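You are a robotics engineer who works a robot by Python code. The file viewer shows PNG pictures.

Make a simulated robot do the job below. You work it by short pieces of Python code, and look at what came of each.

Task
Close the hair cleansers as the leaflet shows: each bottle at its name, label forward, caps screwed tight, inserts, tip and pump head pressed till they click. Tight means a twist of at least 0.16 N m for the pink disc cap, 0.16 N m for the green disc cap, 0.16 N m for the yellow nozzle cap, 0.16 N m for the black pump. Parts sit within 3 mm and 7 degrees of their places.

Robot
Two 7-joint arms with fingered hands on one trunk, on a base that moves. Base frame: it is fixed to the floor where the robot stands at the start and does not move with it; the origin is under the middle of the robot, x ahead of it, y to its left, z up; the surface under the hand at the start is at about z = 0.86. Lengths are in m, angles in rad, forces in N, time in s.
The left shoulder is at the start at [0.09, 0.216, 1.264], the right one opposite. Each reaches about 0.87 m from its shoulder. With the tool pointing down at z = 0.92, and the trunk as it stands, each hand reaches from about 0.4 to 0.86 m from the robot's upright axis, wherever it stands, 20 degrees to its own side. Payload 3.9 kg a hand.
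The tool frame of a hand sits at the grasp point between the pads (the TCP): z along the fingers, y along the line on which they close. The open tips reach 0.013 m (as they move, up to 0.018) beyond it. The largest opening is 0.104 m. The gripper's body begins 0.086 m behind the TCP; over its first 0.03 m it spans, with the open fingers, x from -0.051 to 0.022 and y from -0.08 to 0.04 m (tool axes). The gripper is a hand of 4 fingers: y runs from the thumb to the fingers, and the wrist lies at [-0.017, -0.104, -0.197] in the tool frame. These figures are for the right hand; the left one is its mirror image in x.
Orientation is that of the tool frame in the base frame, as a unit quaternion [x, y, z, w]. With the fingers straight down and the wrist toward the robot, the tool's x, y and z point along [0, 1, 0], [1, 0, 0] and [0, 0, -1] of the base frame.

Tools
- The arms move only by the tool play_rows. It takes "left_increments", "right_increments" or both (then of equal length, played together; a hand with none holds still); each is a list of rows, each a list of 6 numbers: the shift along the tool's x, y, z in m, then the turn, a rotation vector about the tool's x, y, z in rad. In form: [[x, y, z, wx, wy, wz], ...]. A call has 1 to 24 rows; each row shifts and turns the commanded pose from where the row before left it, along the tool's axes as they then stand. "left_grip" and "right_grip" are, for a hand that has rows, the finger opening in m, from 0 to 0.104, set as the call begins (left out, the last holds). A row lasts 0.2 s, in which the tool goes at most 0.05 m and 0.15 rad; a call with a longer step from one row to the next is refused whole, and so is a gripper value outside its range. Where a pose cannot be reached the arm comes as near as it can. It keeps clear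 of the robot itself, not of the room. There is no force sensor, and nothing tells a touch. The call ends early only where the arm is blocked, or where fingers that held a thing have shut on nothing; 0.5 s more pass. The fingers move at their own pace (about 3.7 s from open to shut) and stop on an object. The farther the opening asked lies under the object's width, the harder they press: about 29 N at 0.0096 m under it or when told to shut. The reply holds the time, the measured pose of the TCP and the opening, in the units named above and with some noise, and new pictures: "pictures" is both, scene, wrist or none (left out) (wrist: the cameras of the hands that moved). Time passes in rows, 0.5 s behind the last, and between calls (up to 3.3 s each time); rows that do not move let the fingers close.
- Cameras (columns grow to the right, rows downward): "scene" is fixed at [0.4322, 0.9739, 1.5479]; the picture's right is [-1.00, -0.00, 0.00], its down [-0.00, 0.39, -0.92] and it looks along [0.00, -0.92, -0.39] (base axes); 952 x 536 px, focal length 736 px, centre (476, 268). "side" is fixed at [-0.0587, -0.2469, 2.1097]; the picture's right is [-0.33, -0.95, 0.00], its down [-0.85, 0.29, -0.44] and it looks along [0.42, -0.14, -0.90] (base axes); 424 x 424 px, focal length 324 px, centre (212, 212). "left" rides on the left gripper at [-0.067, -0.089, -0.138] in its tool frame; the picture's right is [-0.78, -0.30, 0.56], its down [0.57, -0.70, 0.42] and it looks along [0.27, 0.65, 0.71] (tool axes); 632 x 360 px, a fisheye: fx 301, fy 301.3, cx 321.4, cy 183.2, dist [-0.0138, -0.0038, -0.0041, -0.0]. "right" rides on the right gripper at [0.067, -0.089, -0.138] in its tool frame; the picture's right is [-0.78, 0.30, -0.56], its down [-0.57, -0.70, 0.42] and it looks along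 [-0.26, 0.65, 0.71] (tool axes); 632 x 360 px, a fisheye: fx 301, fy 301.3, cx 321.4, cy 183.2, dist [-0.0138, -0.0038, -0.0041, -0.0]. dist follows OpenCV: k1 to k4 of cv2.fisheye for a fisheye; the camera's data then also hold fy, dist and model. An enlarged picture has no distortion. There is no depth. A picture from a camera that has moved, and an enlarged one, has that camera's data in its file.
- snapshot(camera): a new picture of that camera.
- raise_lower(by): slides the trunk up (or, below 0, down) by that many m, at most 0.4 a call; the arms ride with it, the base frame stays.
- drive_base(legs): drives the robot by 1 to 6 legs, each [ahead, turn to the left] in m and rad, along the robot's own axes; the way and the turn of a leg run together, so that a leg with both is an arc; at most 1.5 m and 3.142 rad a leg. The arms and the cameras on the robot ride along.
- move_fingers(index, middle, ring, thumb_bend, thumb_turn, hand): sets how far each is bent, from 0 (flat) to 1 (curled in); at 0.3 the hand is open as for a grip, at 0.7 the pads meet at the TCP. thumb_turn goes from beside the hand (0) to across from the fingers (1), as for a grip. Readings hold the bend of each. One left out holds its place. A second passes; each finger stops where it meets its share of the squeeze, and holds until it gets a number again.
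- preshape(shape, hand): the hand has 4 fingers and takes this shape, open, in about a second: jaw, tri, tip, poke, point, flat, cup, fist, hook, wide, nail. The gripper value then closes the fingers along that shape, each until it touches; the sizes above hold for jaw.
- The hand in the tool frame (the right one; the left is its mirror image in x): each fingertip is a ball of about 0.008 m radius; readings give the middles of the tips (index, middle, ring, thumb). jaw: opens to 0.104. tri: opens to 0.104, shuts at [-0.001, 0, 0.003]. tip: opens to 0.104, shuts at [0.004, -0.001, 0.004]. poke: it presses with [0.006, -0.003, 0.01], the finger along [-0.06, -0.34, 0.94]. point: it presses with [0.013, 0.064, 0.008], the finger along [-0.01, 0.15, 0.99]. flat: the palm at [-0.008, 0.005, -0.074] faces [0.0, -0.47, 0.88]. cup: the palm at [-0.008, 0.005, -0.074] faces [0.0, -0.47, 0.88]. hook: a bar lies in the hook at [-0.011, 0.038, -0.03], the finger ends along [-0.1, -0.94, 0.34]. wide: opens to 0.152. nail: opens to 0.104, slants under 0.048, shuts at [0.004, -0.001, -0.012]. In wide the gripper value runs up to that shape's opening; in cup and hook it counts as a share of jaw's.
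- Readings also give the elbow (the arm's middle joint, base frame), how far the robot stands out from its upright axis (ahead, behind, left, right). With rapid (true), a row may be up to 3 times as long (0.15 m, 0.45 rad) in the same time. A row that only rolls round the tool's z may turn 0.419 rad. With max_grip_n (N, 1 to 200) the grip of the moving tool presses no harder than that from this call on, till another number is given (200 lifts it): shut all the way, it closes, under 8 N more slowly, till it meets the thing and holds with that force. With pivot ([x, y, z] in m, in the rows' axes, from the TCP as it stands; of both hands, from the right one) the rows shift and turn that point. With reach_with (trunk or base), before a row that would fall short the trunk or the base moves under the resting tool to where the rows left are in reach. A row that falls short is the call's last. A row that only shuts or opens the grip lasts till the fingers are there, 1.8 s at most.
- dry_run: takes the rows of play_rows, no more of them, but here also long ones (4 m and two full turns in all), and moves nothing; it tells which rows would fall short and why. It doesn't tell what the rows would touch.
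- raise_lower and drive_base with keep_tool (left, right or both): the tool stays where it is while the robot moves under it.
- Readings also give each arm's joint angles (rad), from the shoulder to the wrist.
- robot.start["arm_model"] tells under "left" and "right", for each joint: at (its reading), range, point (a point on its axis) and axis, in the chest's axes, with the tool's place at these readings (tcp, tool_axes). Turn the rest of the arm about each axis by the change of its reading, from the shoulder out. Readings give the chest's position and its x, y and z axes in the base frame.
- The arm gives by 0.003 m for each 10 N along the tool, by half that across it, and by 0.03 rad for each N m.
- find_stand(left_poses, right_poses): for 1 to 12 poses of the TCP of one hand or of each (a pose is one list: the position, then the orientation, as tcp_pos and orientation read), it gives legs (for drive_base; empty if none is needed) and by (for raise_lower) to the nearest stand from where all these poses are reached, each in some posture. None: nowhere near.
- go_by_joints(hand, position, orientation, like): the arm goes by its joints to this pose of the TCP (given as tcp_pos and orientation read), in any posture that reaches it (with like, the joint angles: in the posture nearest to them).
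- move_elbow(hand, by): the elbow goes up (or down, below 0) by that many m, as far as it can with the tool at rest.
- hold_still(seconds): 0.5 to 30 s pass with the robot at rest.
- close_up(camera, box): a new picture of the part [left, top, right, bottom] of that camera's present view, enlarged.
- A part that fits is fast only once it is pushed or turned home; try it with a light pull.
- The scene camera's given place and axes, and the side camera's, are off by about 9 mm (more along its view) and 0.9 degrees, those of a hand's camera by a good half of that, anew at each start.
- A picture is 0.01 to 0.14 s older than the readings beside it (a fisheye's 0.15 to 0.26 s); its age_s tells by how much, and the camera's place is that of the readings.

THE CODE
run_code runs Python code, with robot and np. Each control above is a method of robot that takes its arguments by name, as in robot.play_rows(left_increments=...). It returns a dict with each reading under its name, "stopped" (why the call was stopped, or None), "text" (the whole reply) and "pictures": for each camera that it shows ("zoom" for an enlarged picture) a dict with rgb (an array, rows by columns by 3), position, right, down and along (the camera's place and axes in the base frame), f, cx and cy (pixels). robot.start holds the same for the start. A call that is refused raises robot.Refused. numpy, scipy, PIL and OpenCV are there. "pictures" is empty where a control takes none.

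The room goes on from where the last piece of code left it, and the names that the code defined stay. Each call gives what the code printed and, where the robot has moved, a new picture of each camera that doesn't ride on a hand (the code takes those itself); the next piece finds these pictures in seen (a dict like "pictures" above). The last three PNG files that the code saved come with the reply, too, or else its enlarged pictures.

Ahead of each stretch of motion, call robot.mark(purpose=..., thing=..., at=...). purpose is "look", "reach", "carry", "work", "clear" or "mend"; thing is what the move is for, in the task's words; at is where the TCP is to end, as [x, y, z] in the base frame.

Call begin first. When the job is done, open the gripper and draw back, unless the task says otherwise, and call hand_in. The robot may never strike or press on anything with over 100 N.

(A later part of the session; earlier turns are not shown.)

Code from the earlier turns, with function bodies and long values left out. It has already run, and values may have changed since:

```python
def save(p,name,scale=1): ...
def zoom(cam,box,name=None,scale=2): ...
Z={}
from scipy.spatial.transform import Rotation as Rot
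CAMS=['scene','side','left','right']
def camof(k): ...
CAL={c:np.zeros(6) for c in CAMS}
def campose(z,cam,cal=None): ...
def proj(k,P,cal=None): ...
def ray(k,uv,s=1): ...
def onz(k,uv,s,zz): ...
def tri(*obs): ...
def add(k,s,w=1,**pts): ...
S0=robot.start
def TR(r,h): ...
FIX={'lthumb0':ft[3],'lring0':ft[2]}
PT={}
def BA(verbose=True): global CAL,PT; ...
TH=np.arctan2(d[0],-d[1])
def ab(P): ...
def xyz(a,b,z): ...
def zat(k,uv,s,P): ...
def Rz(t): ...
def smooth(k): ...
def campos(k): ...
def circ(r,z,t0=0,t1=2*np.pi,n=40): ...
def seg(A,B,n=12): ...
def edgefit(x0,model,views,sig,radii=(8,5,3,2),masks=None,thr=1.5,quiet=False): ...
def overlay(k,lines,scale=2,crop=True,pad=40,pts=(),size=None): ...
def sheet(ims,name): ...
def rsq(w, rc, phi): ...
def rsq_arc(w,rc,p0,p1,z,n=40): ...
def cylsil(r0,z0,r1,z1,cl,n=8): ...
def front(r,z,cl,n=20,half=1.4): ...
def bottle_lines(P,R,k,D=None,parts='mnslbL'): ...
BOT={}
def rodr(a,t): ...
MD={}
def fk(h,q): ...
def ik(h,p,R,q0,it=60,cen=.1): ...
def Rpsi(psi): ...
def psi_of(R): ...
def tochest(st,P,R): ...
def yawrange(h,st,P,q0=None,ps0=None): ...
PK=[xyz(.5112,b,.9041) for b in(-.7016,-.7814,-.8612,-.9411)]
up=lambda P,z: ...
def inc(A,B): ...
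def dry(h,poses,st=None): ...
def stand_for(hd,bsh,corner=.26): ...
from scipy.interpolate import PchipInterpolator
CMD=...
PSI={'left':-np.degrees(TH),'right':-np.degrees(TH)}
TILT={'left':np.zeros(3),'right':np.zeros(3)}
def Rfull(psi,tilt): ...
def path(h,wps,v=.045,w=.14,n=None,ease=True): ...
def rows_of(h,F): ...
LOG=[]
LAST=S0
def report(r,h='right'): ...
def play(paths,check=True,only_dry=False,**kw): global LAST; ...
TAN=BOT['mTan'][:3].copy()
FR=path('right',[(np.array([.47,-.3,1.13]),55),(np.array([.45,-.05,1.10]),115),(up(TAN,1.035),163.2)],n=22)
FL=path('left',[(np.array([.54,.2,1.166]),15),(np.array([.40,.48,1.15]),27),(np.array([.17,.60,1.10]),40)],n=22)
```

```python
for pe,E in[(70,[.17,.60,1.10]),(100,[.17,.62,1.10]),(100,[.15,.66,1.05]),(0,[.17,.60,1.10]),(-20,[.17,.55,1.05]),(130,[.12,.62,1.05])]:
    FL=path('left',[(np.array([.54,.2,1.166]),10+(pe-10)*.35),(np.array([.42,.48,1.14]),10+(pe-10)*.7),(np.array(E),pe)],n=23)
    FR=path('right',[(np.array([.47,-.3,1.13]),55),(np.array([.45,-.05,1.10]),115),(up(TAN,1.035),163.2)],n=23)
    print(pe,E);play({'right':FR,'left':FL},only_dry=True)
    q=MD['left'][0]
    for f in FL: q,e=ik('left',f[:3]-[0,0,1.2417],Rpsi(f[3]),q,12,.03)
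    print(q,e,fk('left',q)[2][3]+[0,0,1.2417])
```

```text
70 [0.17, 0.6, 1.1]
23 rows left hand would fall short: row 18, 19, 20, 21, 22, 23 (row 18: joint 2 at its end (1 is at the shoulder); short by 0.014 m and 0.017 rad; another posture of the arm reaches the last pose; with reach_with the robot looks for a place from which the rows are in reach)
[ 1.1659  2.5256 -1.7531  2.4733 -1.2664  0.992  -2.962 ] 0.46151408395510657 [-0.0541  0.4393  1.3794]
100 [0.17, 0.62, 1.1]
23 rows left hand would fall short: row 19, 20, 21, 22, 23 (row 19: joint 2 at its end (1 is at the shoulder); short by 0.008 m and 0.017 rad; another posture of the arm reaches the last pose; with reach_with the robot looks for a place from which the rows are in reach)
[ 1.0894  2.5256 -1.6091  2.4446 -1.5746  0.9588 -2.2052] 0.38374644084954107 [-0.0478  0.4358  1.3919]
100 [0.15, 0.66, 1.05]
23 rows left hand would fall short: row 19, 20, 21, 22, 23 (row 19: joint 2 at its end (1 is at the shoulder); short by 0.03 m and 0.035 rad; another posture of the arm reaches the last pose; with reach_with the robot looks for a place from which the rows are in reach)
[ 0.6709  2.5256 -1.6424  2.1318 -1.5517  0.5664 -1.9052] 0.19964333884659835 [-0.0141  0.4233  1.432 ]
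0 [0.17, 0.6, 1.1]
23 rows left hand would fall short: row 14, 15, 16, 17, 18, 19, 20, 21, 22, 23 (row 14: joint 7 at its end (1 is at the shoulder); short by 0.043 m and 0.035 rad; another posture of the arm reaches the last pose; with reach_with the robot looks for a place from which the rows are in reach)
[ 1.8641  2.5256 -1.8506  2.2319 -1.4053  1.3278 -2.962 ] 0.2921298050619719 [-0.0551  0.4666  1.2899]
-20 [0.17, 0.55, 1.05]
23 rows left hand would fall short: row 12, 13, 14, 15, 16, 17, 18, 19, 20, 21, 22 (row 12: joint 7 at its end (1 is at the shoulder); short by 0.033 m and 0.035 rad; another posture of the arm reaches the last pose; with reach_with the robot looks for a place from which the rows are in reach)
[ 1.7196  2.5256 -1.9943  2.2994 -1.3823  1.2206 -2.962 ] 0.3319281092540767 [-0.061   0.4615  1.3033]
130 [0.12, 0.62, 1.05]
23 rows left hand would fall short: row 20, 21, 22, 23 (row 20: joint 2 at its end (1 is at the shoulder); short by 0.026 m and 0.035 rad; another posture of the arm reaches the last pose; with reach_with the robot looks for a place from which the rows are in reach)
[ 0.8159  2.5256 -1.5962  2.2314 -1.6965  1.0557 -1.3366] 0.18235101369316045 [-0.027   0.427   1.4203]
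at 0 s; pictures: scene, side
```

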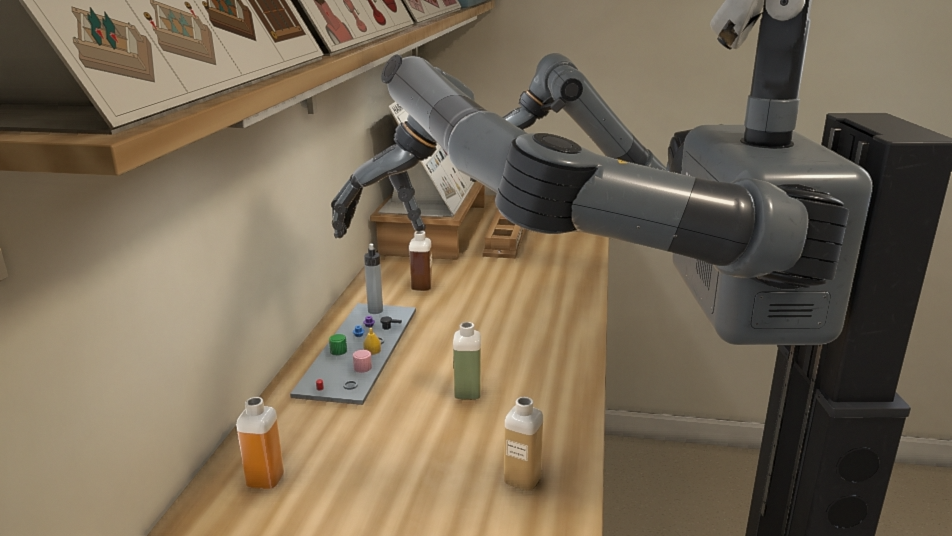

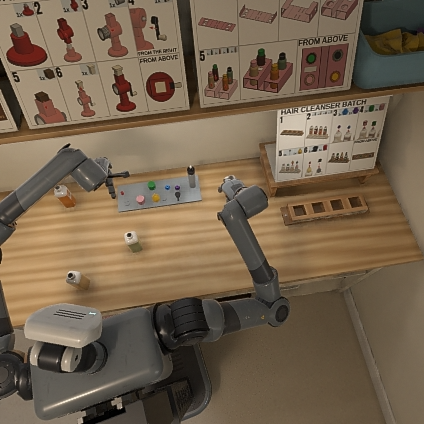

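```python
ql0=MD['left'][0]
for E,pe in[([.2,.58,1.08],40),([.22,.55,1.05],20),([.2,.6,1.08],70)]:
  for seed in([-0.2,.946,-.815,2.349,-1.236,1.752,-.237],[0.2,1.2,-1.2,2.3,-1.6,1.6,-1.]):
    q,e=ik('left',np.array(E)-[0,0,1.2417],Rpsi(pe),seed,80,.03);print(E,pe,q,round(e,4))
    if seed[0]<0:
      for t in np.linspace(0,1,7):
        p,R,P,A=fk('left',ql0+(q-ql0)*t);o=np.array([0,0,1.2417]);print('   tcp',ab(p+o),'wrist',ab(P[5]+o),'elbow',ab(P[3]+o),R[2,2].round(2))
```

```text
[0.2, 0.58, 1.08] 40 [-1.1119  0.6636  1.3086  2.0705 -1.6623  1.2216 -2.962 ] 0.0874
   tcp [0.606  0.0002 1.167 ] wrist [ 0.5    -0.0009  1.3635] elbow [0.3267 0.2933 1.334 ] -1.0
   tcp [ 0.5648 -0.0064  1.1255] wrist [0.5115 0.0876 1.3209] elbow [0.3144 0.3446 1.2089] -0.89
   tcp [0.5566 0.076  1.1082] wrist [0.5042 0.2325 1.2586] elbow [0.2428 0.3848 1.0978] -0.66
   tcp [0.5273 0.2309 1.0631] wrist [0.4293 0.3941 1.1797] elbow [0.1234 0.4061 1.026 ] -0.51
   tcp [0.4244 0.404  1.0117] wrist [0.2792 0.5194 1.1359] elbow [-0.0191  0.4044  1.0133] -0.56
   tcp [0.2622 0.5377 1.0118] wrist [0.1116 0.5727 1.1729] elbow [-0.1515  0.3812  1.0664] -0.79
   tcp [0.1154 0.603  1.0883] wrist [0.01   0.5533 1.2787] elbow [-0.2402  0.3441  1.1744] -0.98
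[0.2, 0.58, 1.08] 40 [ 1.3301  2.5256 -1.8317  2.4209 -1.3076  0.9666 -2.962 ] 0.3396
[0.22, 0.55, 1.05] 20 [-1.0149  0.6615  1.193   2.027  -1.5804  1.2633 -2.962 ] 0.1934
   tcp [0.606  0.0002 1.167 ] wrist [ 0.5    -0.0009  1.3635] elbow [0.3267 0.2933 1.334 ] -1.0
   tcp [ 0.5622 -0.0077  1.1241] wrist [0.5117 0.0837 1.3214] elbow [0.3158 0.343  1.213 ] -0.89
   tcp [0.5501 0.0649 1.1081] wrist [0.5073 0.2212 1.2616] elbow [0.2493 0.3826 1.1043] -0.66
   tcp [0.5248 0.2054 1.0688] wrist [0.4422 0.3778 1.1842] elbow [0.1372 0.4049 1.0308] -0.49
   tcp [0.4369 0.3681 1.0187] wrist [0.3043 0.506  1.1337] elbow [0.0007 0.406  1.0111] -0.5
   tcp [0.2903 0.5011 1.0073] wrist [0.1388 0.5709 1.1557] elbow [-0.1308  0.3866  1.0528] -0.7
   tcp [0.144  0.5745 1.0633] wrist [0.0215 0.5662 1.2497] elbow [-0.2265  0.3529  1.1486] -0.93
[0.22, 0.55, 1.05] 20 [ 1.4601  2.5256 -1.9537  2.3105 -1.3248  0.8873 -2.962 ] 0.2504
[0.2, 0.6, 1.08] 70 [-1.0252  0.6908  1.3378  2.1666 -2.0542  1.4333 -2.6291] 0.0
   tcp [0.606  0.0002 1.167 ] wrist [ 0.5    -0.0009  1.3635] elbow [0.3267 0.2933 1.334 ] -1.0
   tcp [0.5716 0.0026 1.1288] wrist [0.5074 0.0843 1.3264] elbow [0.3152 0.3447 1.2136] -0.91
   tcp [0.5651 0.0906 1.1069] wrist [0.4989 0.2239 1.2733] elbow [0.2476 0.3861 1.1057] -0.73
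   tcp [0.533  0.2466 1.057 ] wrist [0.4302 0.3796 1.2039] elbow [0.1342 0.41   1.0337] -0.62
   tcp [0.426  0.4198 1.0024] wrist [0.2936 0.5    1.1632] elbow [-0.0033  0.4119  1.0163] -0.69
   tcp [0.2564 0.5557 1.0003] wrist [0.1405 0.5513 1.191 ] elbow [-0.1343  0.3927  1.0609] -0.88
   tcp [0.0952 0.6252 1.08  ] wrist [0.0437 0.5328 1.2766] elbow [-0.2275  0.3588  1.159 ] -1.0
[0.2, 0.6, 1.08] 70 [ 1.0938  2.5256 -1.7653  2.4684 -1.2144  0.8749 -2.962 ] 0.4483
at 0 s; pictures: none, as the robot has not moved
```

```python
rng=np.random.default_rng(0);o=np.array([0,0,1.2417]);res=[]
def armpts(h,q):
    p,R,P,A=fk(h,q);sg=1 if h=='right' else -1
    hand=np.array([[0,.07,.01],[0,-.07,.01],[-.04*sg,.07,0],[.067*sg,-.089,-.138],[0,.04,-.09]])@R.T+p
    w2=P[4]+A[4]*((P[5]-P[4])@A[4])
    return np.r_[seg(P[1],P[3],4)[1:],seg(P[3],w2,5)[1:],[P[5]]],hand
for i in range(250):
    E=np.array([rng.uniform(.08,.2),rng.uniform(.48,.64),rng.uniform(.95,1.15)]);pe=rng.uniform(0,130)
    seed=rng.uniform(*MD['left'][1].T)*.8
    q,e=ik('left',E-o,Rpsi(pe),seed,50,.05)
    if e>1e-3: continue
    cl=1
    for t in np.linspace(0,1,15):
        A,H=armpts('left',ql0+(q-ql0)*t);A=ab(A+o);H=ab(H+o)
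        for n in('mTan','mOr','mGr'):
            B=ab(PT[n]);cl=min(cl,np.linalg.norm(A-B,axis=1).min()-.06,np.linalg.norm(H-B,axis=1).min()-.02)
        X=np.r_[A,H];cl=min(cl,np.maximum(.6-X[:,0],1.40-X[:,2]).min(),np.maximum(.235-X[:,0],X[:,2]-.9).min())
    res.append((np.abs(q-ql0).sum(),cl,E,pe,q,A[2],np.hypot(X[:,0],X[:,1]).max()))
res.sort(key=lambda r:r[0])
for r_ in [r for r in res if r[1]>.07][:8]: print(*[np.round(x,2) for x in r_])
```

```text
at 0 s; pictures: none, as the robot has not moved
```

```python
print(len(res))
for r_ in res[:6]: print(*[np.round(x,2) for x in r_])
for pe,E in[(95,[.17,.76,1.10]),(95,[.2,.72,1.10]),(80,[.2,.74,1.05]),(110,[.2,.76,1.15]),(95,[.24,.68,1.10]),(95,[.2,.8,1.1])]:
    FL=path('left',[(np.array([.55,.25,1.166]),10+(pe-10)*.35),(np.array([.43,.55,1.14]),10+(pe-10)*.7),(np.array(E),pe)],n=23)
    FR=path('right',[(np.array([.47,-.3,1.13]),55),(np.array([.45,-.05,1.10]),115),(up(TAN,1.035),163.2)],n=23)
    print(pe,E);play({'right':FR,'left':FL},only_dry=True)
    q=MD['left'][0]
    for f in FL: q,e=ik('left',f[:3]-[0,0,1.2417],Rpsi(f[3]),q,12,.03)
    print(q,e,fk('left',q)[2][3]+[0,0,1.2417])
```

```text
71
6.0 -0.01 [0.19 0.59 0.97] 122.26 [ 0.43  2.46 -1.33  2.14 -1.81  0.91 -0.95] [-0.05  0.43  1.44] 0.68
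6.34 -0.04 [0.15 0.63 0.96] 126.9 [ 0.28  2.48 -1.37  2.05 -1.73  0.75 -0.98] [-0.03  0.42  1.45] 0.7
7.07 0.02 [0.18 0.56 1.04] 78.23 [-1.1   0.54  1.25  2.36 -2.19  1.41 -2.42] [-0.25  0.32  1.15] 0.66
7.28 0.05 [0.2  0.62 1.12] 62.03 [-1.    0.76  1.45  2.04 -1.91  1.47 -2.85] [-0.22  0.38  1.17] 0.73
7.36 -0.02 [0.11 0.56 1.01] 114.7 [-1.11  0.43  1.19  2.45 -2.46  1.7  -1.9 ] [-0.25  0.28  1.14] 0.63
7.4 0.02 [0.17 0.59 1.09] 109.52 [-1.09  0.81  1.36  2.25 -2.25  1.81 -1.89] [-0.22  0.38  1.19] 0.68
95 [0.17, 0.76, 1.1]
23 rows every row is in reach
[ 1.0457  2.5256 -1.7152  1.6267 -1.45    0.7731 -2.3413] 0.07711916012128116 [-0.0469  0.4349  1.3942]
95 [0.2, 0.72, 1.1]
23 rows every row is in reach
[ 1.0764  2.5256 -1.6375  1.7775 -1.5833  0.8682 -2.1634] 0.0899229648126375 [-0.0475  0.4355  1.3926]
80 [0.2, 0.74, 1.05]
23 rows every row is in reach
[ 1.0473  2.5256 -1.8355  1.6677 -1.3488  0.5391 -2.5813] 0.040984123934094396 [-0.0492  0.4353  1.3912]
110 [0.2, 0.76, 1.15]
23 rows every row is in reach
[ 1.2004  2.5256 -1.5449  1.5384 -1.6721  1.1881 -2.0403] 0.015059165156916084 [-0.0531  0.4392  1.3808]
95 [0.24, 0.68, 1.1]
23 rows left hand would fall short: row 22, 23 (row 22: joint 2 at its end (1 is at the shoulder); short by 0.025 m and 0.035 rad; another posture of the arm reaches the last pose; with reach_with the robot looks for a place from which the rows are in reach)
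[ 1.1535  2.5256 -1.5699  1.8791 -1.7036  1.0106 -1.9946] 0.06315339081074638 [-0.051   0.4378  1.3856]
95 [0.2, 0.8, 1.1]
23 rows every row is in reach
[ 1.2016  2.4859 -1.7549  1.3999 -1.491   0.853  -2.3917] 1.0073720090282941e-16 [-0.0465  0.4473  1.3734]
at 0 s; pictures: scene, side
```

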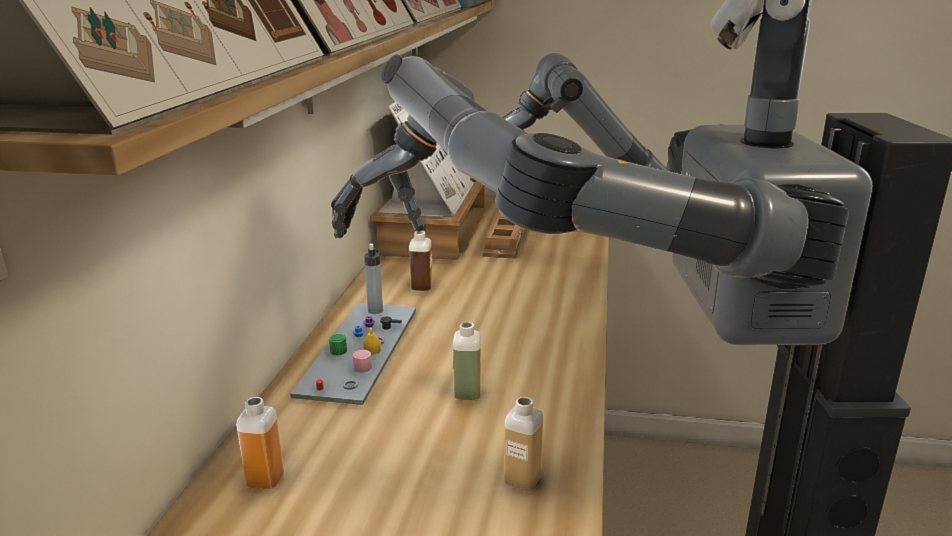

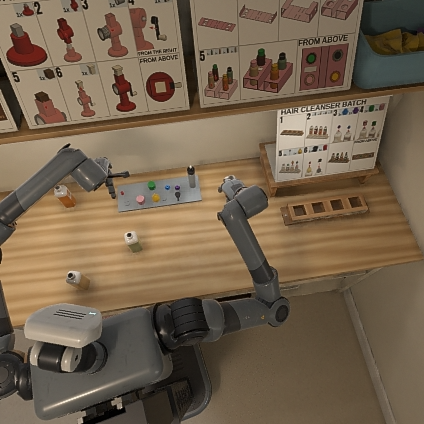

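```python
FL=path('left',[(np.array([.55,.25,1.166]),38),(np.array([.43,.55,1.14]),66),(np.array([.22,.74,1.08]),90)],n=23)
FR=path('right',[(np.array([.47,-.3,1.13]),55),(np.array([.45,-.05,1.10]),115),(up(TAN,1.035),163.2)],n=23)
robot.mark(purpose='reach',thing='Milk & Honey bottle',at=[float(x) for x in up(TAN,.96)])
r=robot.preshape(shape='tri',hand='right');print(r['right_fingertips'],r['right_tcp_pos'],r['left_tcp_pos'])
r=play({'right':FR,'left':FL},right_grip=.072,pictures='wrist')
print(r['text'])
save(r['pictures']['left'],'a.png',1.5);save(r['pictures']['right'],'b.png',2)
```

```text
[[0.012, 0.0588, 0.0036], [-0.0106, 0.0601, 0.0042], [-0.0306, -0.0071, -0.0512], [-0.0003, -0.0601, 0.0012]] [0.3938, -0.4614, 1.1444] [0.5971, -0.1033, 1.1658]
t=6.0 stop=None right ab=[0.3533 0.1915 1.0357] psi=163.2 err_mm(ab)=[-0.4 -0.1  0.7] rot_err=[-0.0017 -0.0011 -0.0003] grip=0.071 elbow=[ 0.3863 -0.1533  1.1325] chest=[0.0014, -0.0003, 1.2411]
   q=[1.105, 0.246, -0.841, 1.703, 1.745, -1.742, -1.073]
t=6.0 stop=None left ab=[0.0923 0.7668 1.0803] psi=90.3 err_mm(ab)=[1.2 0.2 0.3] rot_err=[-0.0002 -0.002  -0.0045] grip=0.1037 elbow=[-0.1237  0.4116  1.4021] chest=[0.0014, -0.0003, 1.2411]
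   q=[1.007, 2.559, -1.669, 1.653, -1.484, 0.74, -2.274]
time_s: 6.0
left_tcp_pos: [0.2212, 0.74, 1.0803]
left_orientation: [0.083, 0.997, 0.0, 0.001]
left_grip_width: 0.1037
left_shape: jaw
left_bend: [0.3, 0.3, 0.3, 0.3, 0.98]
left_fingertips: [[-0.0122, 0.0589, 0.0028], [0.011, 0.0598, 0.0039], [0.035, 0.0604, 0.0], [0.0003, -0.0596, 0.0015]]
left_joint angles: [1.007, 2.559, -1.669, 1.653, -1.484, 0.74, -2.274]
left_elbow: [-0.052, 0.4266, 1.4021]
right_tcp_pos: [0.3807, 0.1287, 1.0357]
right_orientation: [-0.526, 0.851, 0.001, 0.0]
right_grip_width: 0.071
right_shape: tri
right_bend: [0.42, 0.43, 0.95, 0.44, 0.99]
right_fingertips: [[0.0108, 0.044, 0.0041], [-0.011, 0.0441, 0.0042], [-0.0297, -0.0072, -0.054], [0.0005, -0.0445, 0.0029]]
right_joint angles: [1.105, 0.246, -0.841, 1.703, 1.745, -1.742, -1.073]
right_elbow: [0.3547, -0.2167, 1.1325]
left joints allow a turn about the tool's z of: [0.0, -2.094]
right joints allow a turn about the tool's z of: [3.665, -2.094]
trunk travel left (down, up): [-0.694, 0.246]
robot x, y, heading: [0.0001, -0.0019, -0.004]
stands out: [0.531, 0.235, 0.82, 0.297]
chest position: [0.0014, -0.0003, 1.2411]
chest axes: [[1.0, 0.0001, -0.0005], [-0.0001, 1.0, 0.0001], [0.0005, -0.0001, 1.0]]
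at 6 s; pictures: scene, side, a.png, b.png
```

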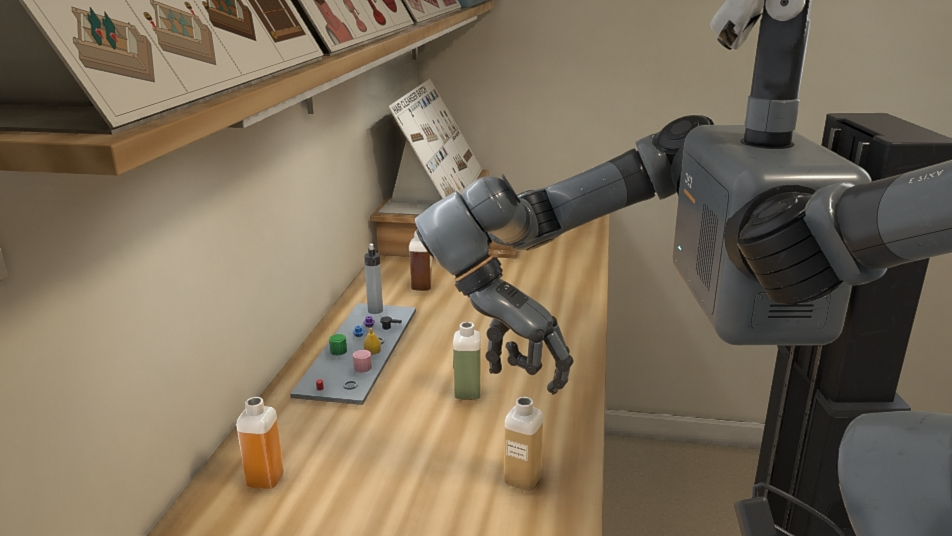

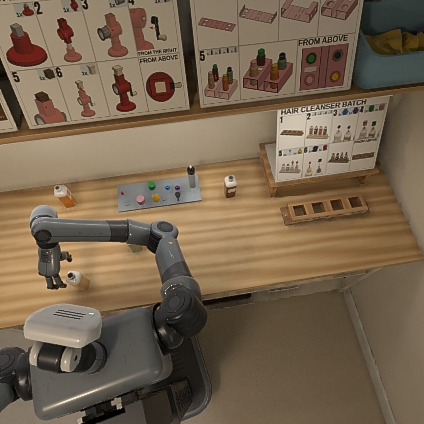

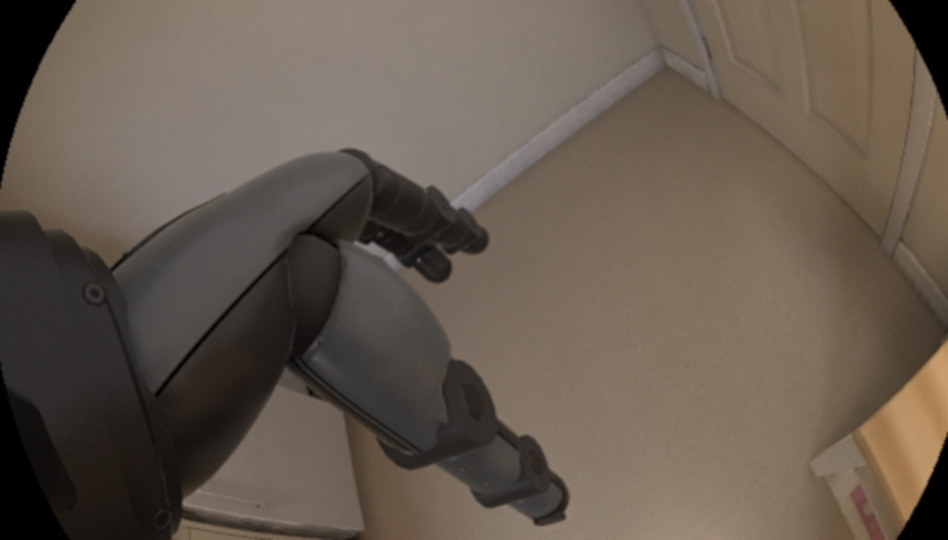

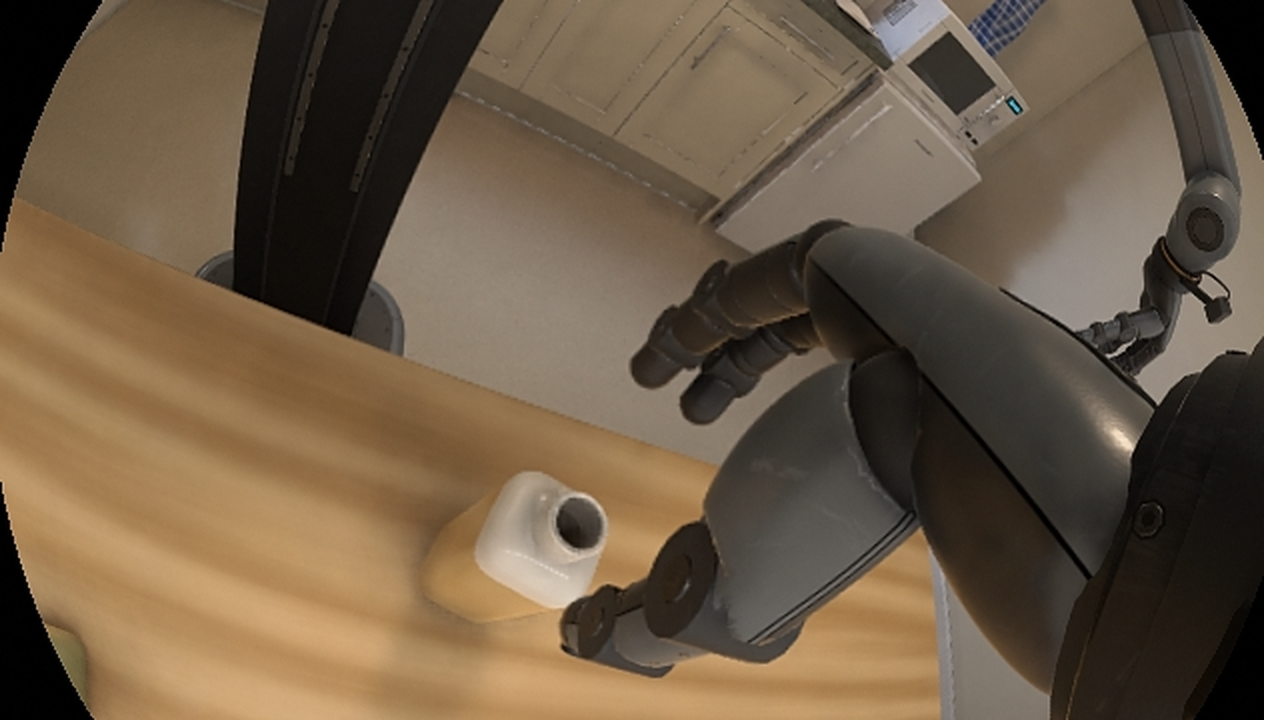

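```python
Z['r_1']=r['pictures']['right'];z=Z['r_1']
print('cabinets',ab(onz('r_1',(460,95),2,0)),ab(onz('r_1',(700,215),2,0)))
for rr,z,C in[(S0,Z['right0'],(np.array([.3935,-.461,1.1445]),Rpsi(-np.degrees(TH)))),(r,Z['r_1'],CMD['right'])]:
    for p,R in(TR(rr,'right'),C):
        print(R.T@(z['position']-p),R.T@z['right'],R.T@z['along'])
def zoomat(cam,P,size,key):
    "enlarge about 3D point P, size = box width in px of the full view"
    if cam in('left','right'):
        Z[cam[0]+'_tmp']=robot.snapshot(camera=cam)['pictures'][cam];u,v=proj(cam[0]+'_tmp',P);W,H=632,360;hh=size
    else:
        u,v=proj(cam[:2]+'_0',P);W,H=(952,536) if cam=='scene' else (424,424);hh=size*H/W
    u=np.clip(u,size/2,W-size/2);v=np.clip(v,hh/2,H-hh/2)
    Z[key]=zoom(cam,[float(u-size/2),float(v-hh/2),float(u+size/2),float(v+hh/2)]);return Z[key]
def tips(r=None,h='right'):
    r=r or LAST;p,R=TR(r,h);return np.array(r[h+'_fingertips'])@R.T+p
def ball(k,P,rad=.008):
    d=P-campos(k);d/=np.linalg.norm(d);u=np.cross(d,[0,0,1.]);u/=np.linalg.norm(u);v=np.cross(d,u);t=np.linspace(0,2*np.pi,40)
    return P+rad*(np.outer(np.cos(t),u)+np.outer(np.sin(t),v))
p=CMD['right'][0]
zoomat('scene',p+[0,0,.01],200,'sc_h1');zoomat('side',p,70,'si_h1');zoomat('right',p-[0,0,.025],170,'r_h1')
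T=tips()
sheet([overlay(k,[ball(k,t) for t in T],size=900,pad=70) for k in('sc_h1','si_h1')],'a.png')
overlay('r_h1',[ball('r_h1',t) for t in T]+bottle_lines(TAN,Rz(BOT['mTan'][3]),'r_h1',parts='mnslb'),crop=False).save('b.png')
```

```text
cabinets [-1.2006  0.0962  0.    ] [-1.2283  1.0511  0.    ]
[ 0.0689 -0.0899 -0.1368] [-0.7761  0.2974 -0.5562] [-0.2641  0.6476  0.7148]
[ 0.0685 -0.0895 -0.1366] [-0.7761  0.2974 -0.5562] [-0.2641  0.6476  0.7148]
[ 0.0652 -0.0889 -0.137 ] [-0.7762  0.2952 -0.5572] [-0.2666  0.6471  0.7143]
[ 0.0655 -0.0888 -0.1375] [-0.7755  0.2945 -0.5585] [-0.2671  0.6484  0.7129]
at 6 s; pictures: a.png, b.png
```

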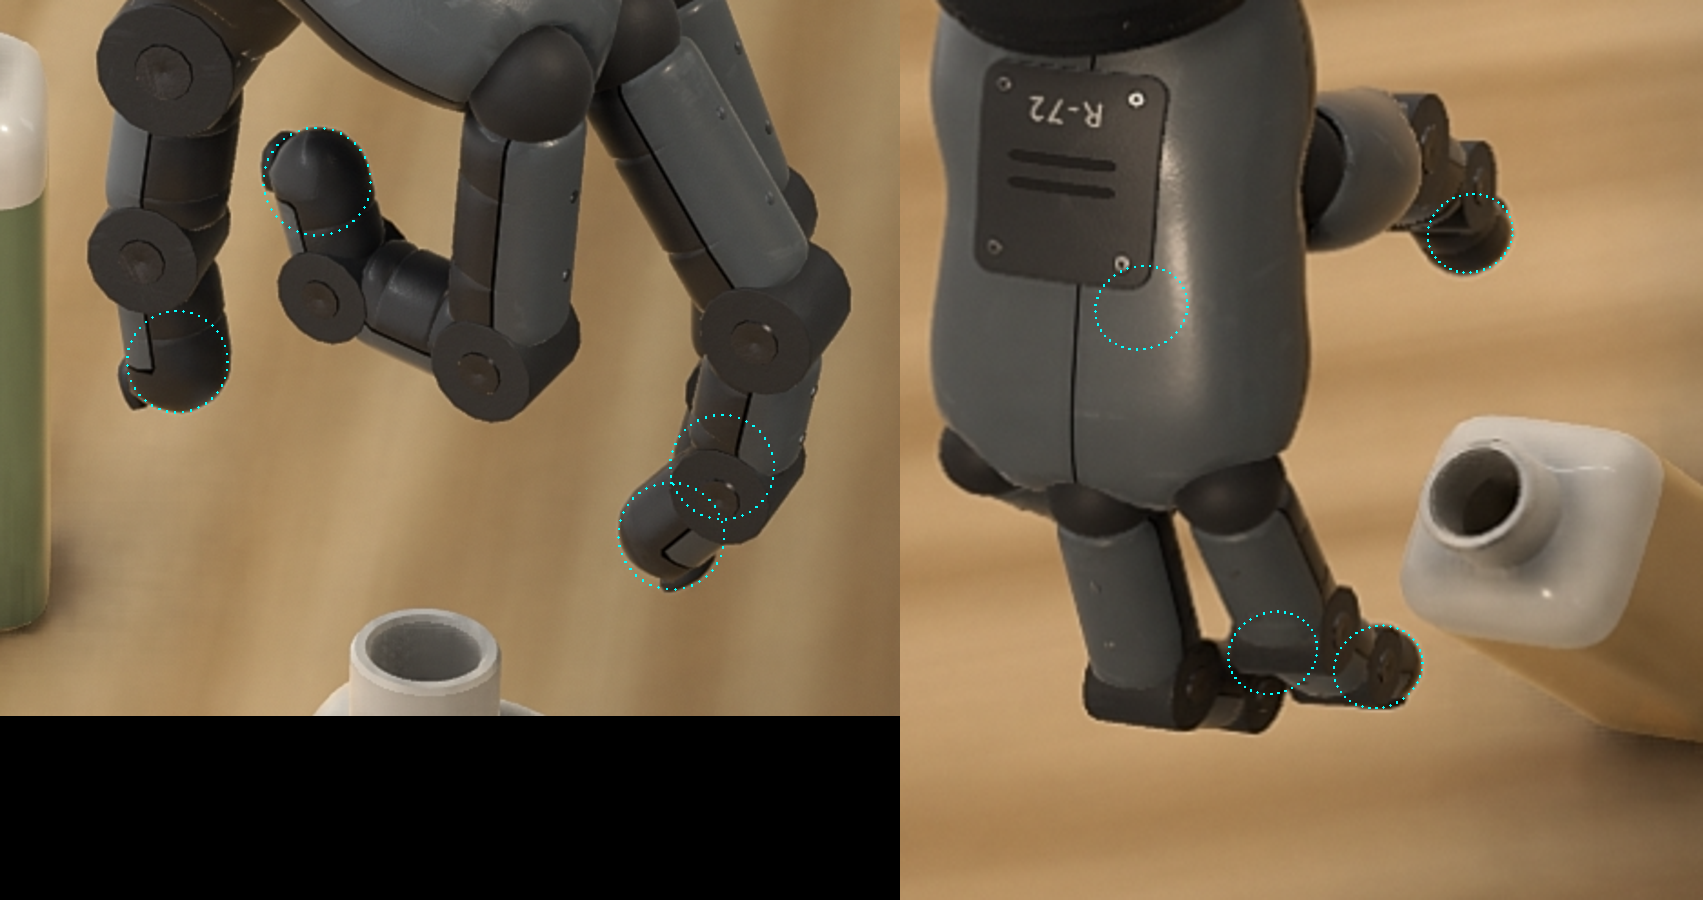

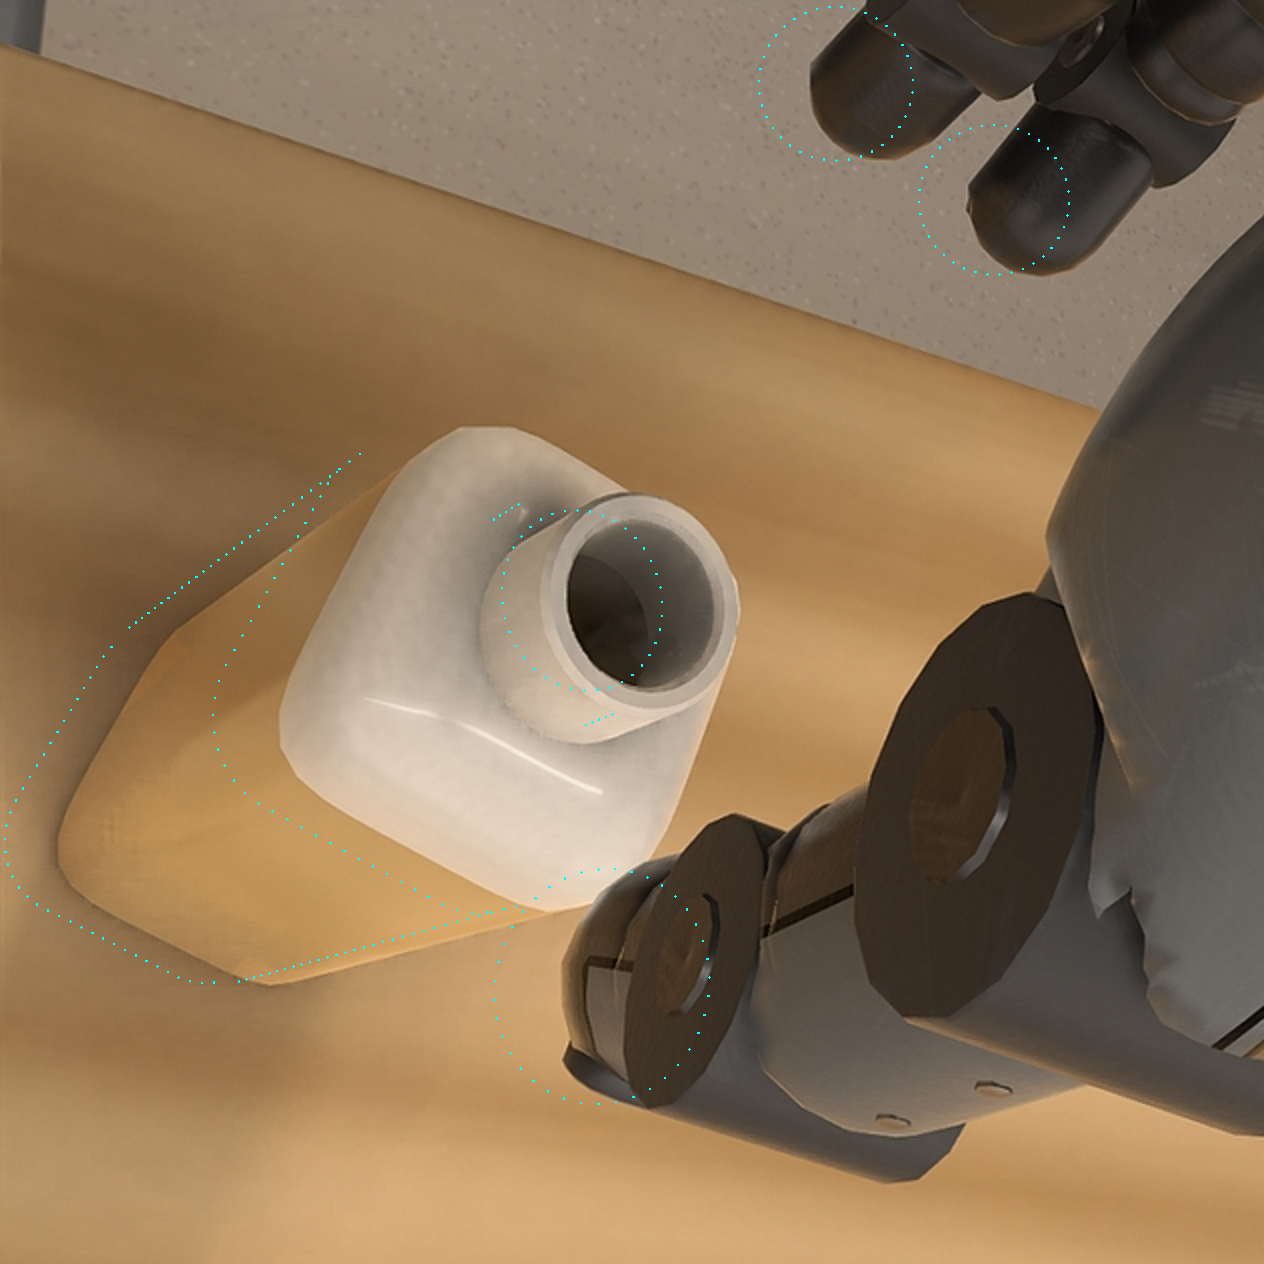

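```python
MOUNT={}
for h,sg in(('left',-1),('right',1)):
    p,R=TR(S0,h);z=Z[h+'0'];M=R.T@np.stack([z['right'],z['down'],z['along']],1);u,_,vt=np.linalg.svd(M);MOUNT[h]=(np.array([.067*sg,-.089,-.138]),u@vt)
POSE={}
def fixpose(k,r):
    h=camof(k);z=Z[k];p,R=TR(r,h if h in MOUNT else 'right')
    if h in MOUNT:
        if 'raw' not in z: z['raw']=(z['position'],np.stack([z['right'],z['down'],z['along']],1))
        u,_,vt=np.linalg.svd(z['raw'][1]@MOUNT[h][1].T);R2=u@vt
        z['dR']=Rot.from_matrix(R.T@R2).as_rotvec();R=R2
        z['position']=p+R@MOUNT[h][0]
    POSE[k]=(p,R)
for k in('l_tray','r_tray','r_br','r_gr'): fixpose(k,S0)
for k in('r_1','r_h1'): fixpose(k,LAST)
print(Z['r_h1']['dR'])
def zoomat(cam,P,size,key):
    if cam in MOUNT:
        t=cam[0]+'_tmp';Z[t]=robot.snapshot(camera=cam)['pictures'][cam];fixpose(t,LAST);u,v=proj(t,P);W,H=632,360;hh=size
    else:
        u,v=proj(cam[:2]+'_0',P);W,H=(952,536) if cam=='scene' else (424,424);hh=size*H/W
    u=np.clip(u,size/2,W-size/2);v=np.clip(v,hh/2,H-hh/2)
    Z[key]=zoom(cam,[float(u-size/2),float(v-hh/2),float(u+size/2),float(v+hh/2)]);fixpose(key,LAST);return Z[key]
T=tips()
for i in range(4): FIX[f'f1_{i}']=T[i]
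add('sc_h1',1,w=.5,f1_1=proj('sc_h1',T[1])+[0,-2],f1_2=proj('sc_h1',T[2]),f1_3=proj('sc_h1',T[3])+[.5,0])
add('si_h1',1,w=.5,f1_0=proj('si_h1',T[0]),f1_3=proj('si_h1',T[3])+[0,.5])
add('r_h1',2,w=.3,f1_0=(886,84),f1_1=(1043,200),f1_3=(669,970));add('r_h1',2,w=.6,mTan=(641,603))
old=dict(PT);BA(False)
for c in CAMS: print(c,CAL[c])
for n in('mTan','mGr','mOr','mBr','p1FL','blue'): print(n,PT[n],(PT[n]-old[n])*1000)
m=lambda x,k:bottle_lines(x[:3],Rz(x[3]),k,parts='mnslb')
x=edgefit([*PT['mTan'],BOT['mTan'][3]],m,['sc_tan','si_tan','r_h1'],[.002]*3+[.05]);print(x,np.degrees(x[3]-TH))
overlay('r_h1',[ball('r_h1',t) for t in T]+m(x,'r_h1'),crop=False,scale=1.5).save('b.png')
p,R=TR(LAST,'right')
for nm,uv in(('pip',(478,375)),('dip',(320,298))):
    al=np.concatenate([proj('sc_h1',ball('sc_h1',t)) for t in T]);o0=np.maximum(al.min(0)-70,0).astype(int);o1=np.minimum(al.max(0)+70,[952,536]).astype(int);s=900/max(o1-o0)
    c,d=ray('sc_h1',np.array(uv)/s+o0);c=R.T@(c-p);d=R.T@d;print(nm,c+d*(-.038-c[0])/d[0])
```

```text
[-0.0003 -0.0011  0.0026]
res sc_tray tFL [-0.7004 -1.1572]
res sc_lh lthumb0 [ 1.3163 -0.1209]
res sc_lh lring0 [-5.0512 -0.4711]
res si_lh lthumb0 [-2.0268 -1.8403]
res r_h1 f1_0 [-1.7217  1.1674]
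res r_h1 f1_1 [-2.7769  0.2444]
res r_h1 f1_3 [2.5425 2.1288]
scene [-0.0109 -0.0035 -0.0175 -0.0005 -0.0021  0.0062]
side [ 0.0016  0.0006  0.0021 -0.006  -0.0048  0.0001]
left [-0.0018  0.0032 -0.0007  0.0018 -0.0112  0.003 ]
right [-0.0009 -0.0013  0.0006 -0.001   0.0073  0.0028]
mTan [0.3816 0.1295 0.9922] [ 0.1788  0.4881 -0.0735]
mGr [ 0.4635 -0.0987  0.9921] [-0.6417  0.1474 -0.1284]
mOr [0.7541 0.1262 0.9922] [ 0.0995 -0.5983 -0.0725]
mBr [ 0.5733 -0.5415  0.9921] [-2.2129  0.2445 -0.1352]
p1FL [ 0.3627 -0.7495  0.9042] [-2.7812  1.2442  0.0068]
blue [ 0.6796 -0.291   0.8891] [-1.3133 -0.2551 -0.1172]
  fit n 430 med px 0.45
[0.3814 0.1302 0.9929 1.0993] 72.75942382758244
pip [-0.038   0.0227 -0.0329]
dip [-0.038  -0.003  -0.0394]
at 6 s; pictures: b.png
```

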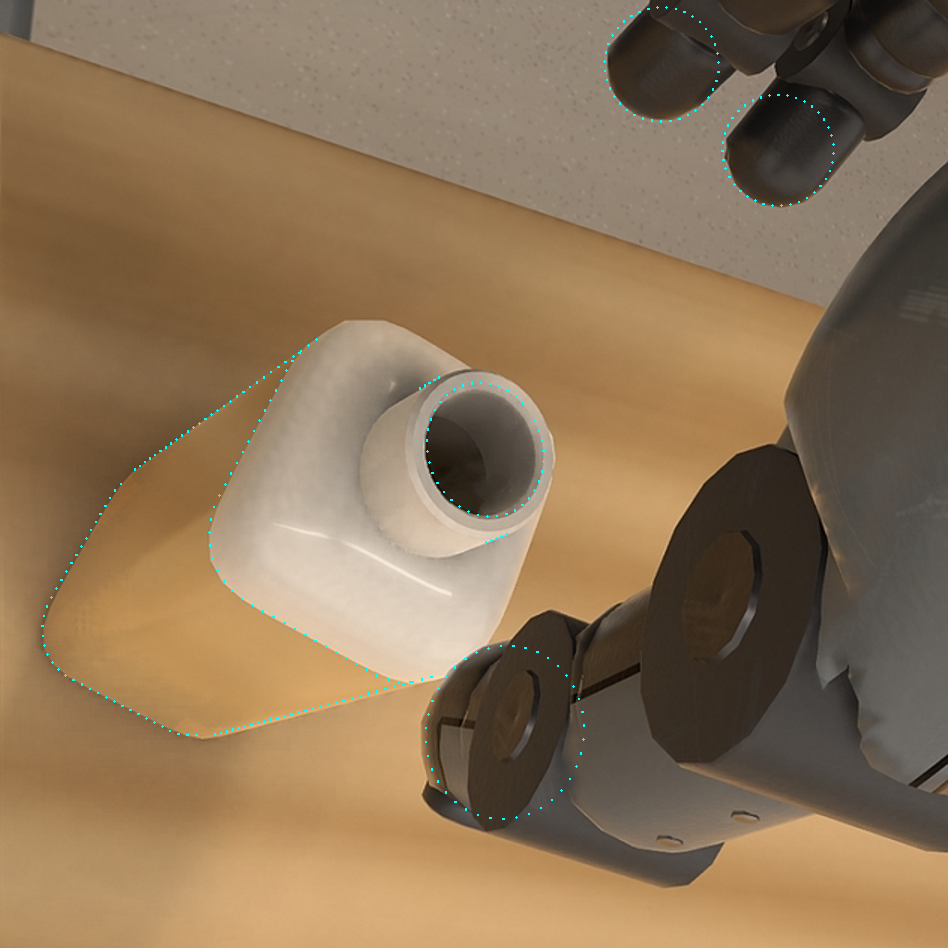

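```python
def mv(*wps,v=.045,w=.14,n=None,grip=None,ease=True,**kw):
    F=path('right',wps,v,w,n,ease)
    if grip is not None: kw['right_grip']=float(grip)
    if len(F)<=24: return play({'right':F},**kw)
    if kw.get('only_dry'):
        print('long',len(F));return play({'right':np.r_[F[1:-1:2],F[-1:]]},**kw)
    m=int(np.ceil(len(F)/24))
    for part in np.array_split(F,m): r=play({'right':part},**kw)
    return r
def grip(wd,N=None,rows=1):
    kw={} if N is None else {'max_grip_n':N}
    F=np.tile(np.r_[CMD['right'][0],PSI['right'],TILT['right']],(rows,1))
    r=play({'right':F},check=False,right_grip=float(wd),**kw);print('   tips',r['right_fingertips']);return r
def mark(p,t,at): robot.mark(purpose=p,thing=t,at=[round(float(x),4) for x in at])
TAN=x[:3].copy();G=up(TAN,.960)+Rpsi(163)@[.0005,0,0]
mv((G,163.0),v=.025)
r=grip(0,12,2)
zoomat('scene',G-[0,0,.03],220,'sc_h2');zoomat('side',G-[0,0,.03],70,'si_h2');zoomat('right',G-[0,0,.01],220,'r_h2')
sheet([overlay(k,bottle_lines(TAN,Rz(x[3]),k,parts='mnslb'),size=640,pad=70) for k in('sc_h2','si_h2','r_h2')],'a.png')
```

```text
t=7.4 stop=None right ab=[0.3538 0.1928 0.9605] psi=163.1 err_mm(ab)=[0.2 0.2 0.5] rot_err=[-0.0051 -0.0031 -0.0021] grip=0.071 elbow=[ 0.3706 -0.1585  1.1042] chest=[0.0009, 0.0001, 1.2412]
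   q=[1.007, 0.237, -0.949, 1.656, 1.639, -1.66, -1.183]
t=9.9 stop=None right ab=[0.3539 0.1927 0.9607] psi=163.1 err_mm(ab)=[0.3 0.1 0.7] rot_err=[-0.0024 -0.0038 -0.0021] grip=0.0396 elbow=[ 0.3706 -0.1585  1.1042] chest=[0.0002, 0.0013, 1.24]
   q=[1.009, 0.237, -0.949, 1.658, 1.639, -1.66, -1.182]
   tips [[0.0095, 0.0272, 0.0039], [-0.0108, 0.0272, 0.0047], [-0.0295, -0.0066, -0.0624], [0.0001, -0.03, 0.0029]]
at 10 s; pictures: scene, side, a.png
```

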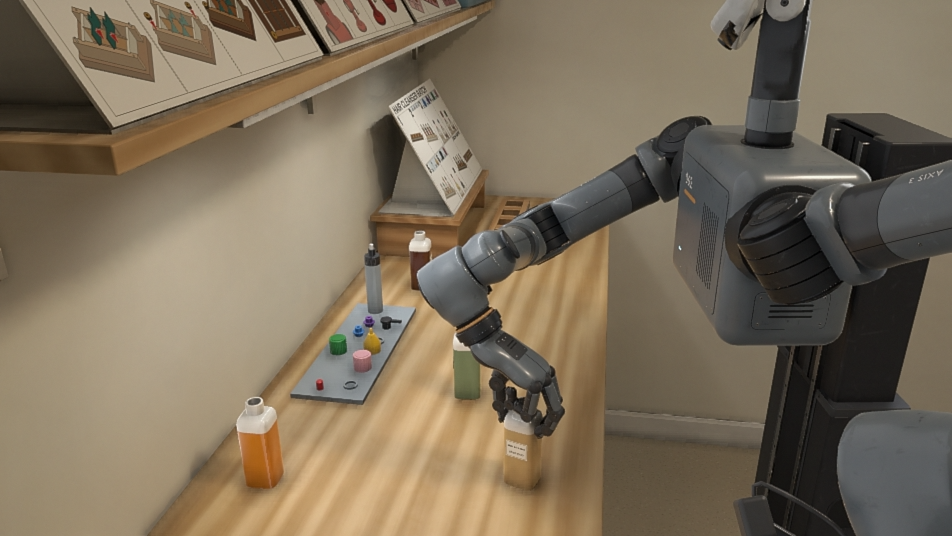

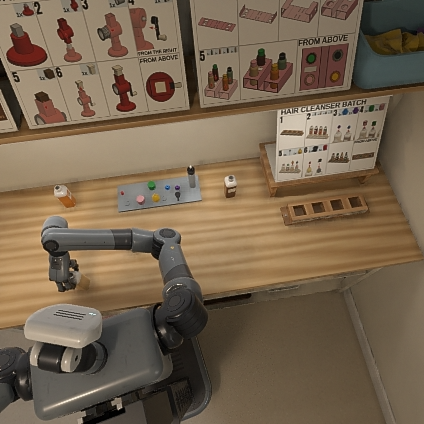

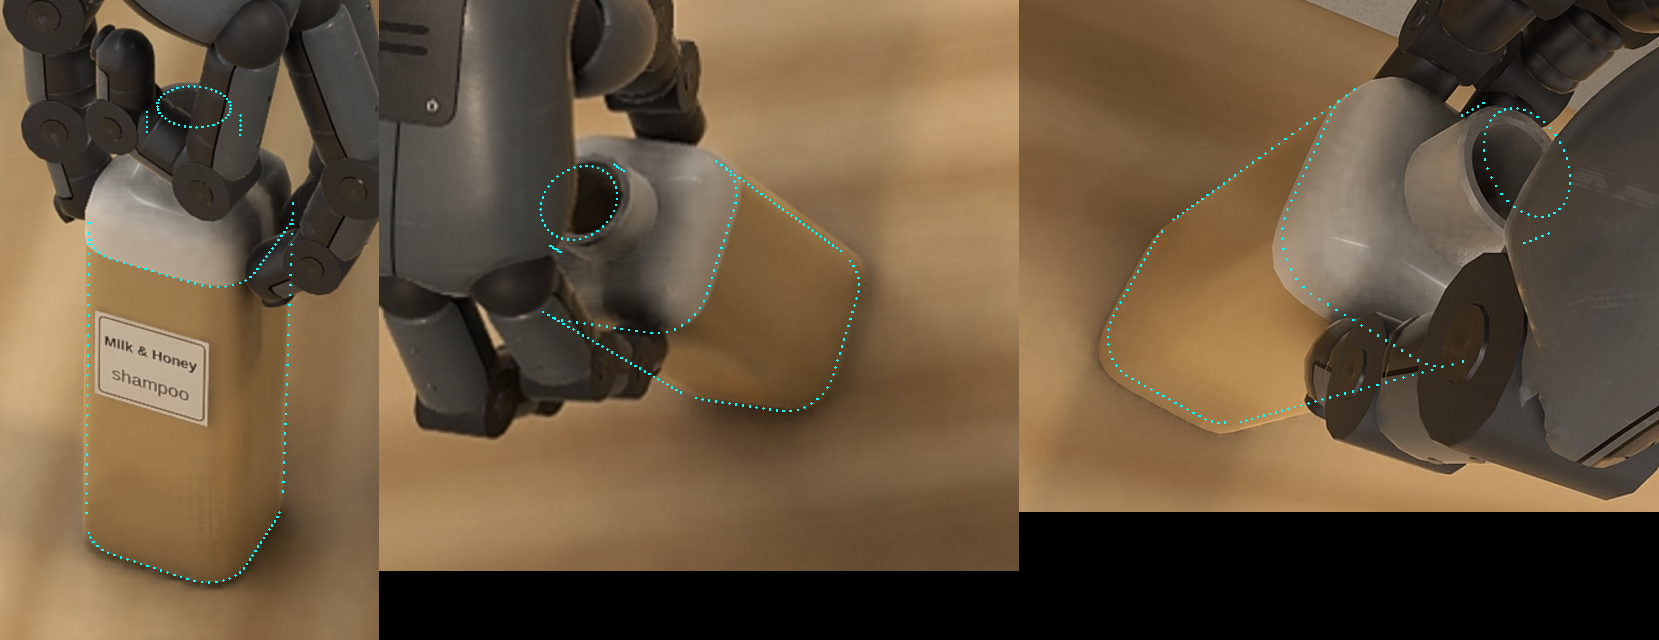

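```python
def update_rack():
    global PK,RTH
    c={n:onz('si_rack',uv,2.4,PT['p1FL'][2]) for n,uv in dict(a1=(170,469),b1=(284,452),c1=(199,573),d1=(315,556),a2=(359,442),b2=(470,425),c2=(392,544),d2=(505,527),a3=(546,414),b3=(657,398),c3=(582,515),d3=(695,499),a4=(732,386),b4=(842,370),c4=(770,487),d4=(884,471)).items()}
    PK=[np.mean([c[l+str(i)] for l in 'abcd'],0) for i in(1,2,3,4)];d=ab(PK[3]-PK[0]);RTH=np.degrees(np.arctan2(d[0],-d[1]));print(ab(np.array(PK)),RTH)
update_rack()
H=up(PK[0],1.012)+Rpsi(-90)@[0,.0014,0]
wps=[(up(G,1.06),150),(xyz(.44,.08,1.125),115),(xyz(.55,-.2,1.125),45),(xyz(.53,-.5,1.10),-30),(up(H,1.04),-80),(H,-90+RTH)]
F=path('right',wps,w=.147);print(len(F),dry('right',[(f[:3],Rpsi(f[3])) for f in F[1::2]]))
```

```text
[[ 0.5081 -0.701   0.9042]
 [ 0.5079 -0.7805  0.9042]
 [ 0.5078 -0.8602  0.9042]
 [ 0.5078 -0.9399  0.9042]] -0.06528108689439802
32 every row is in reach
at 10 s; pictures: scene, side
```

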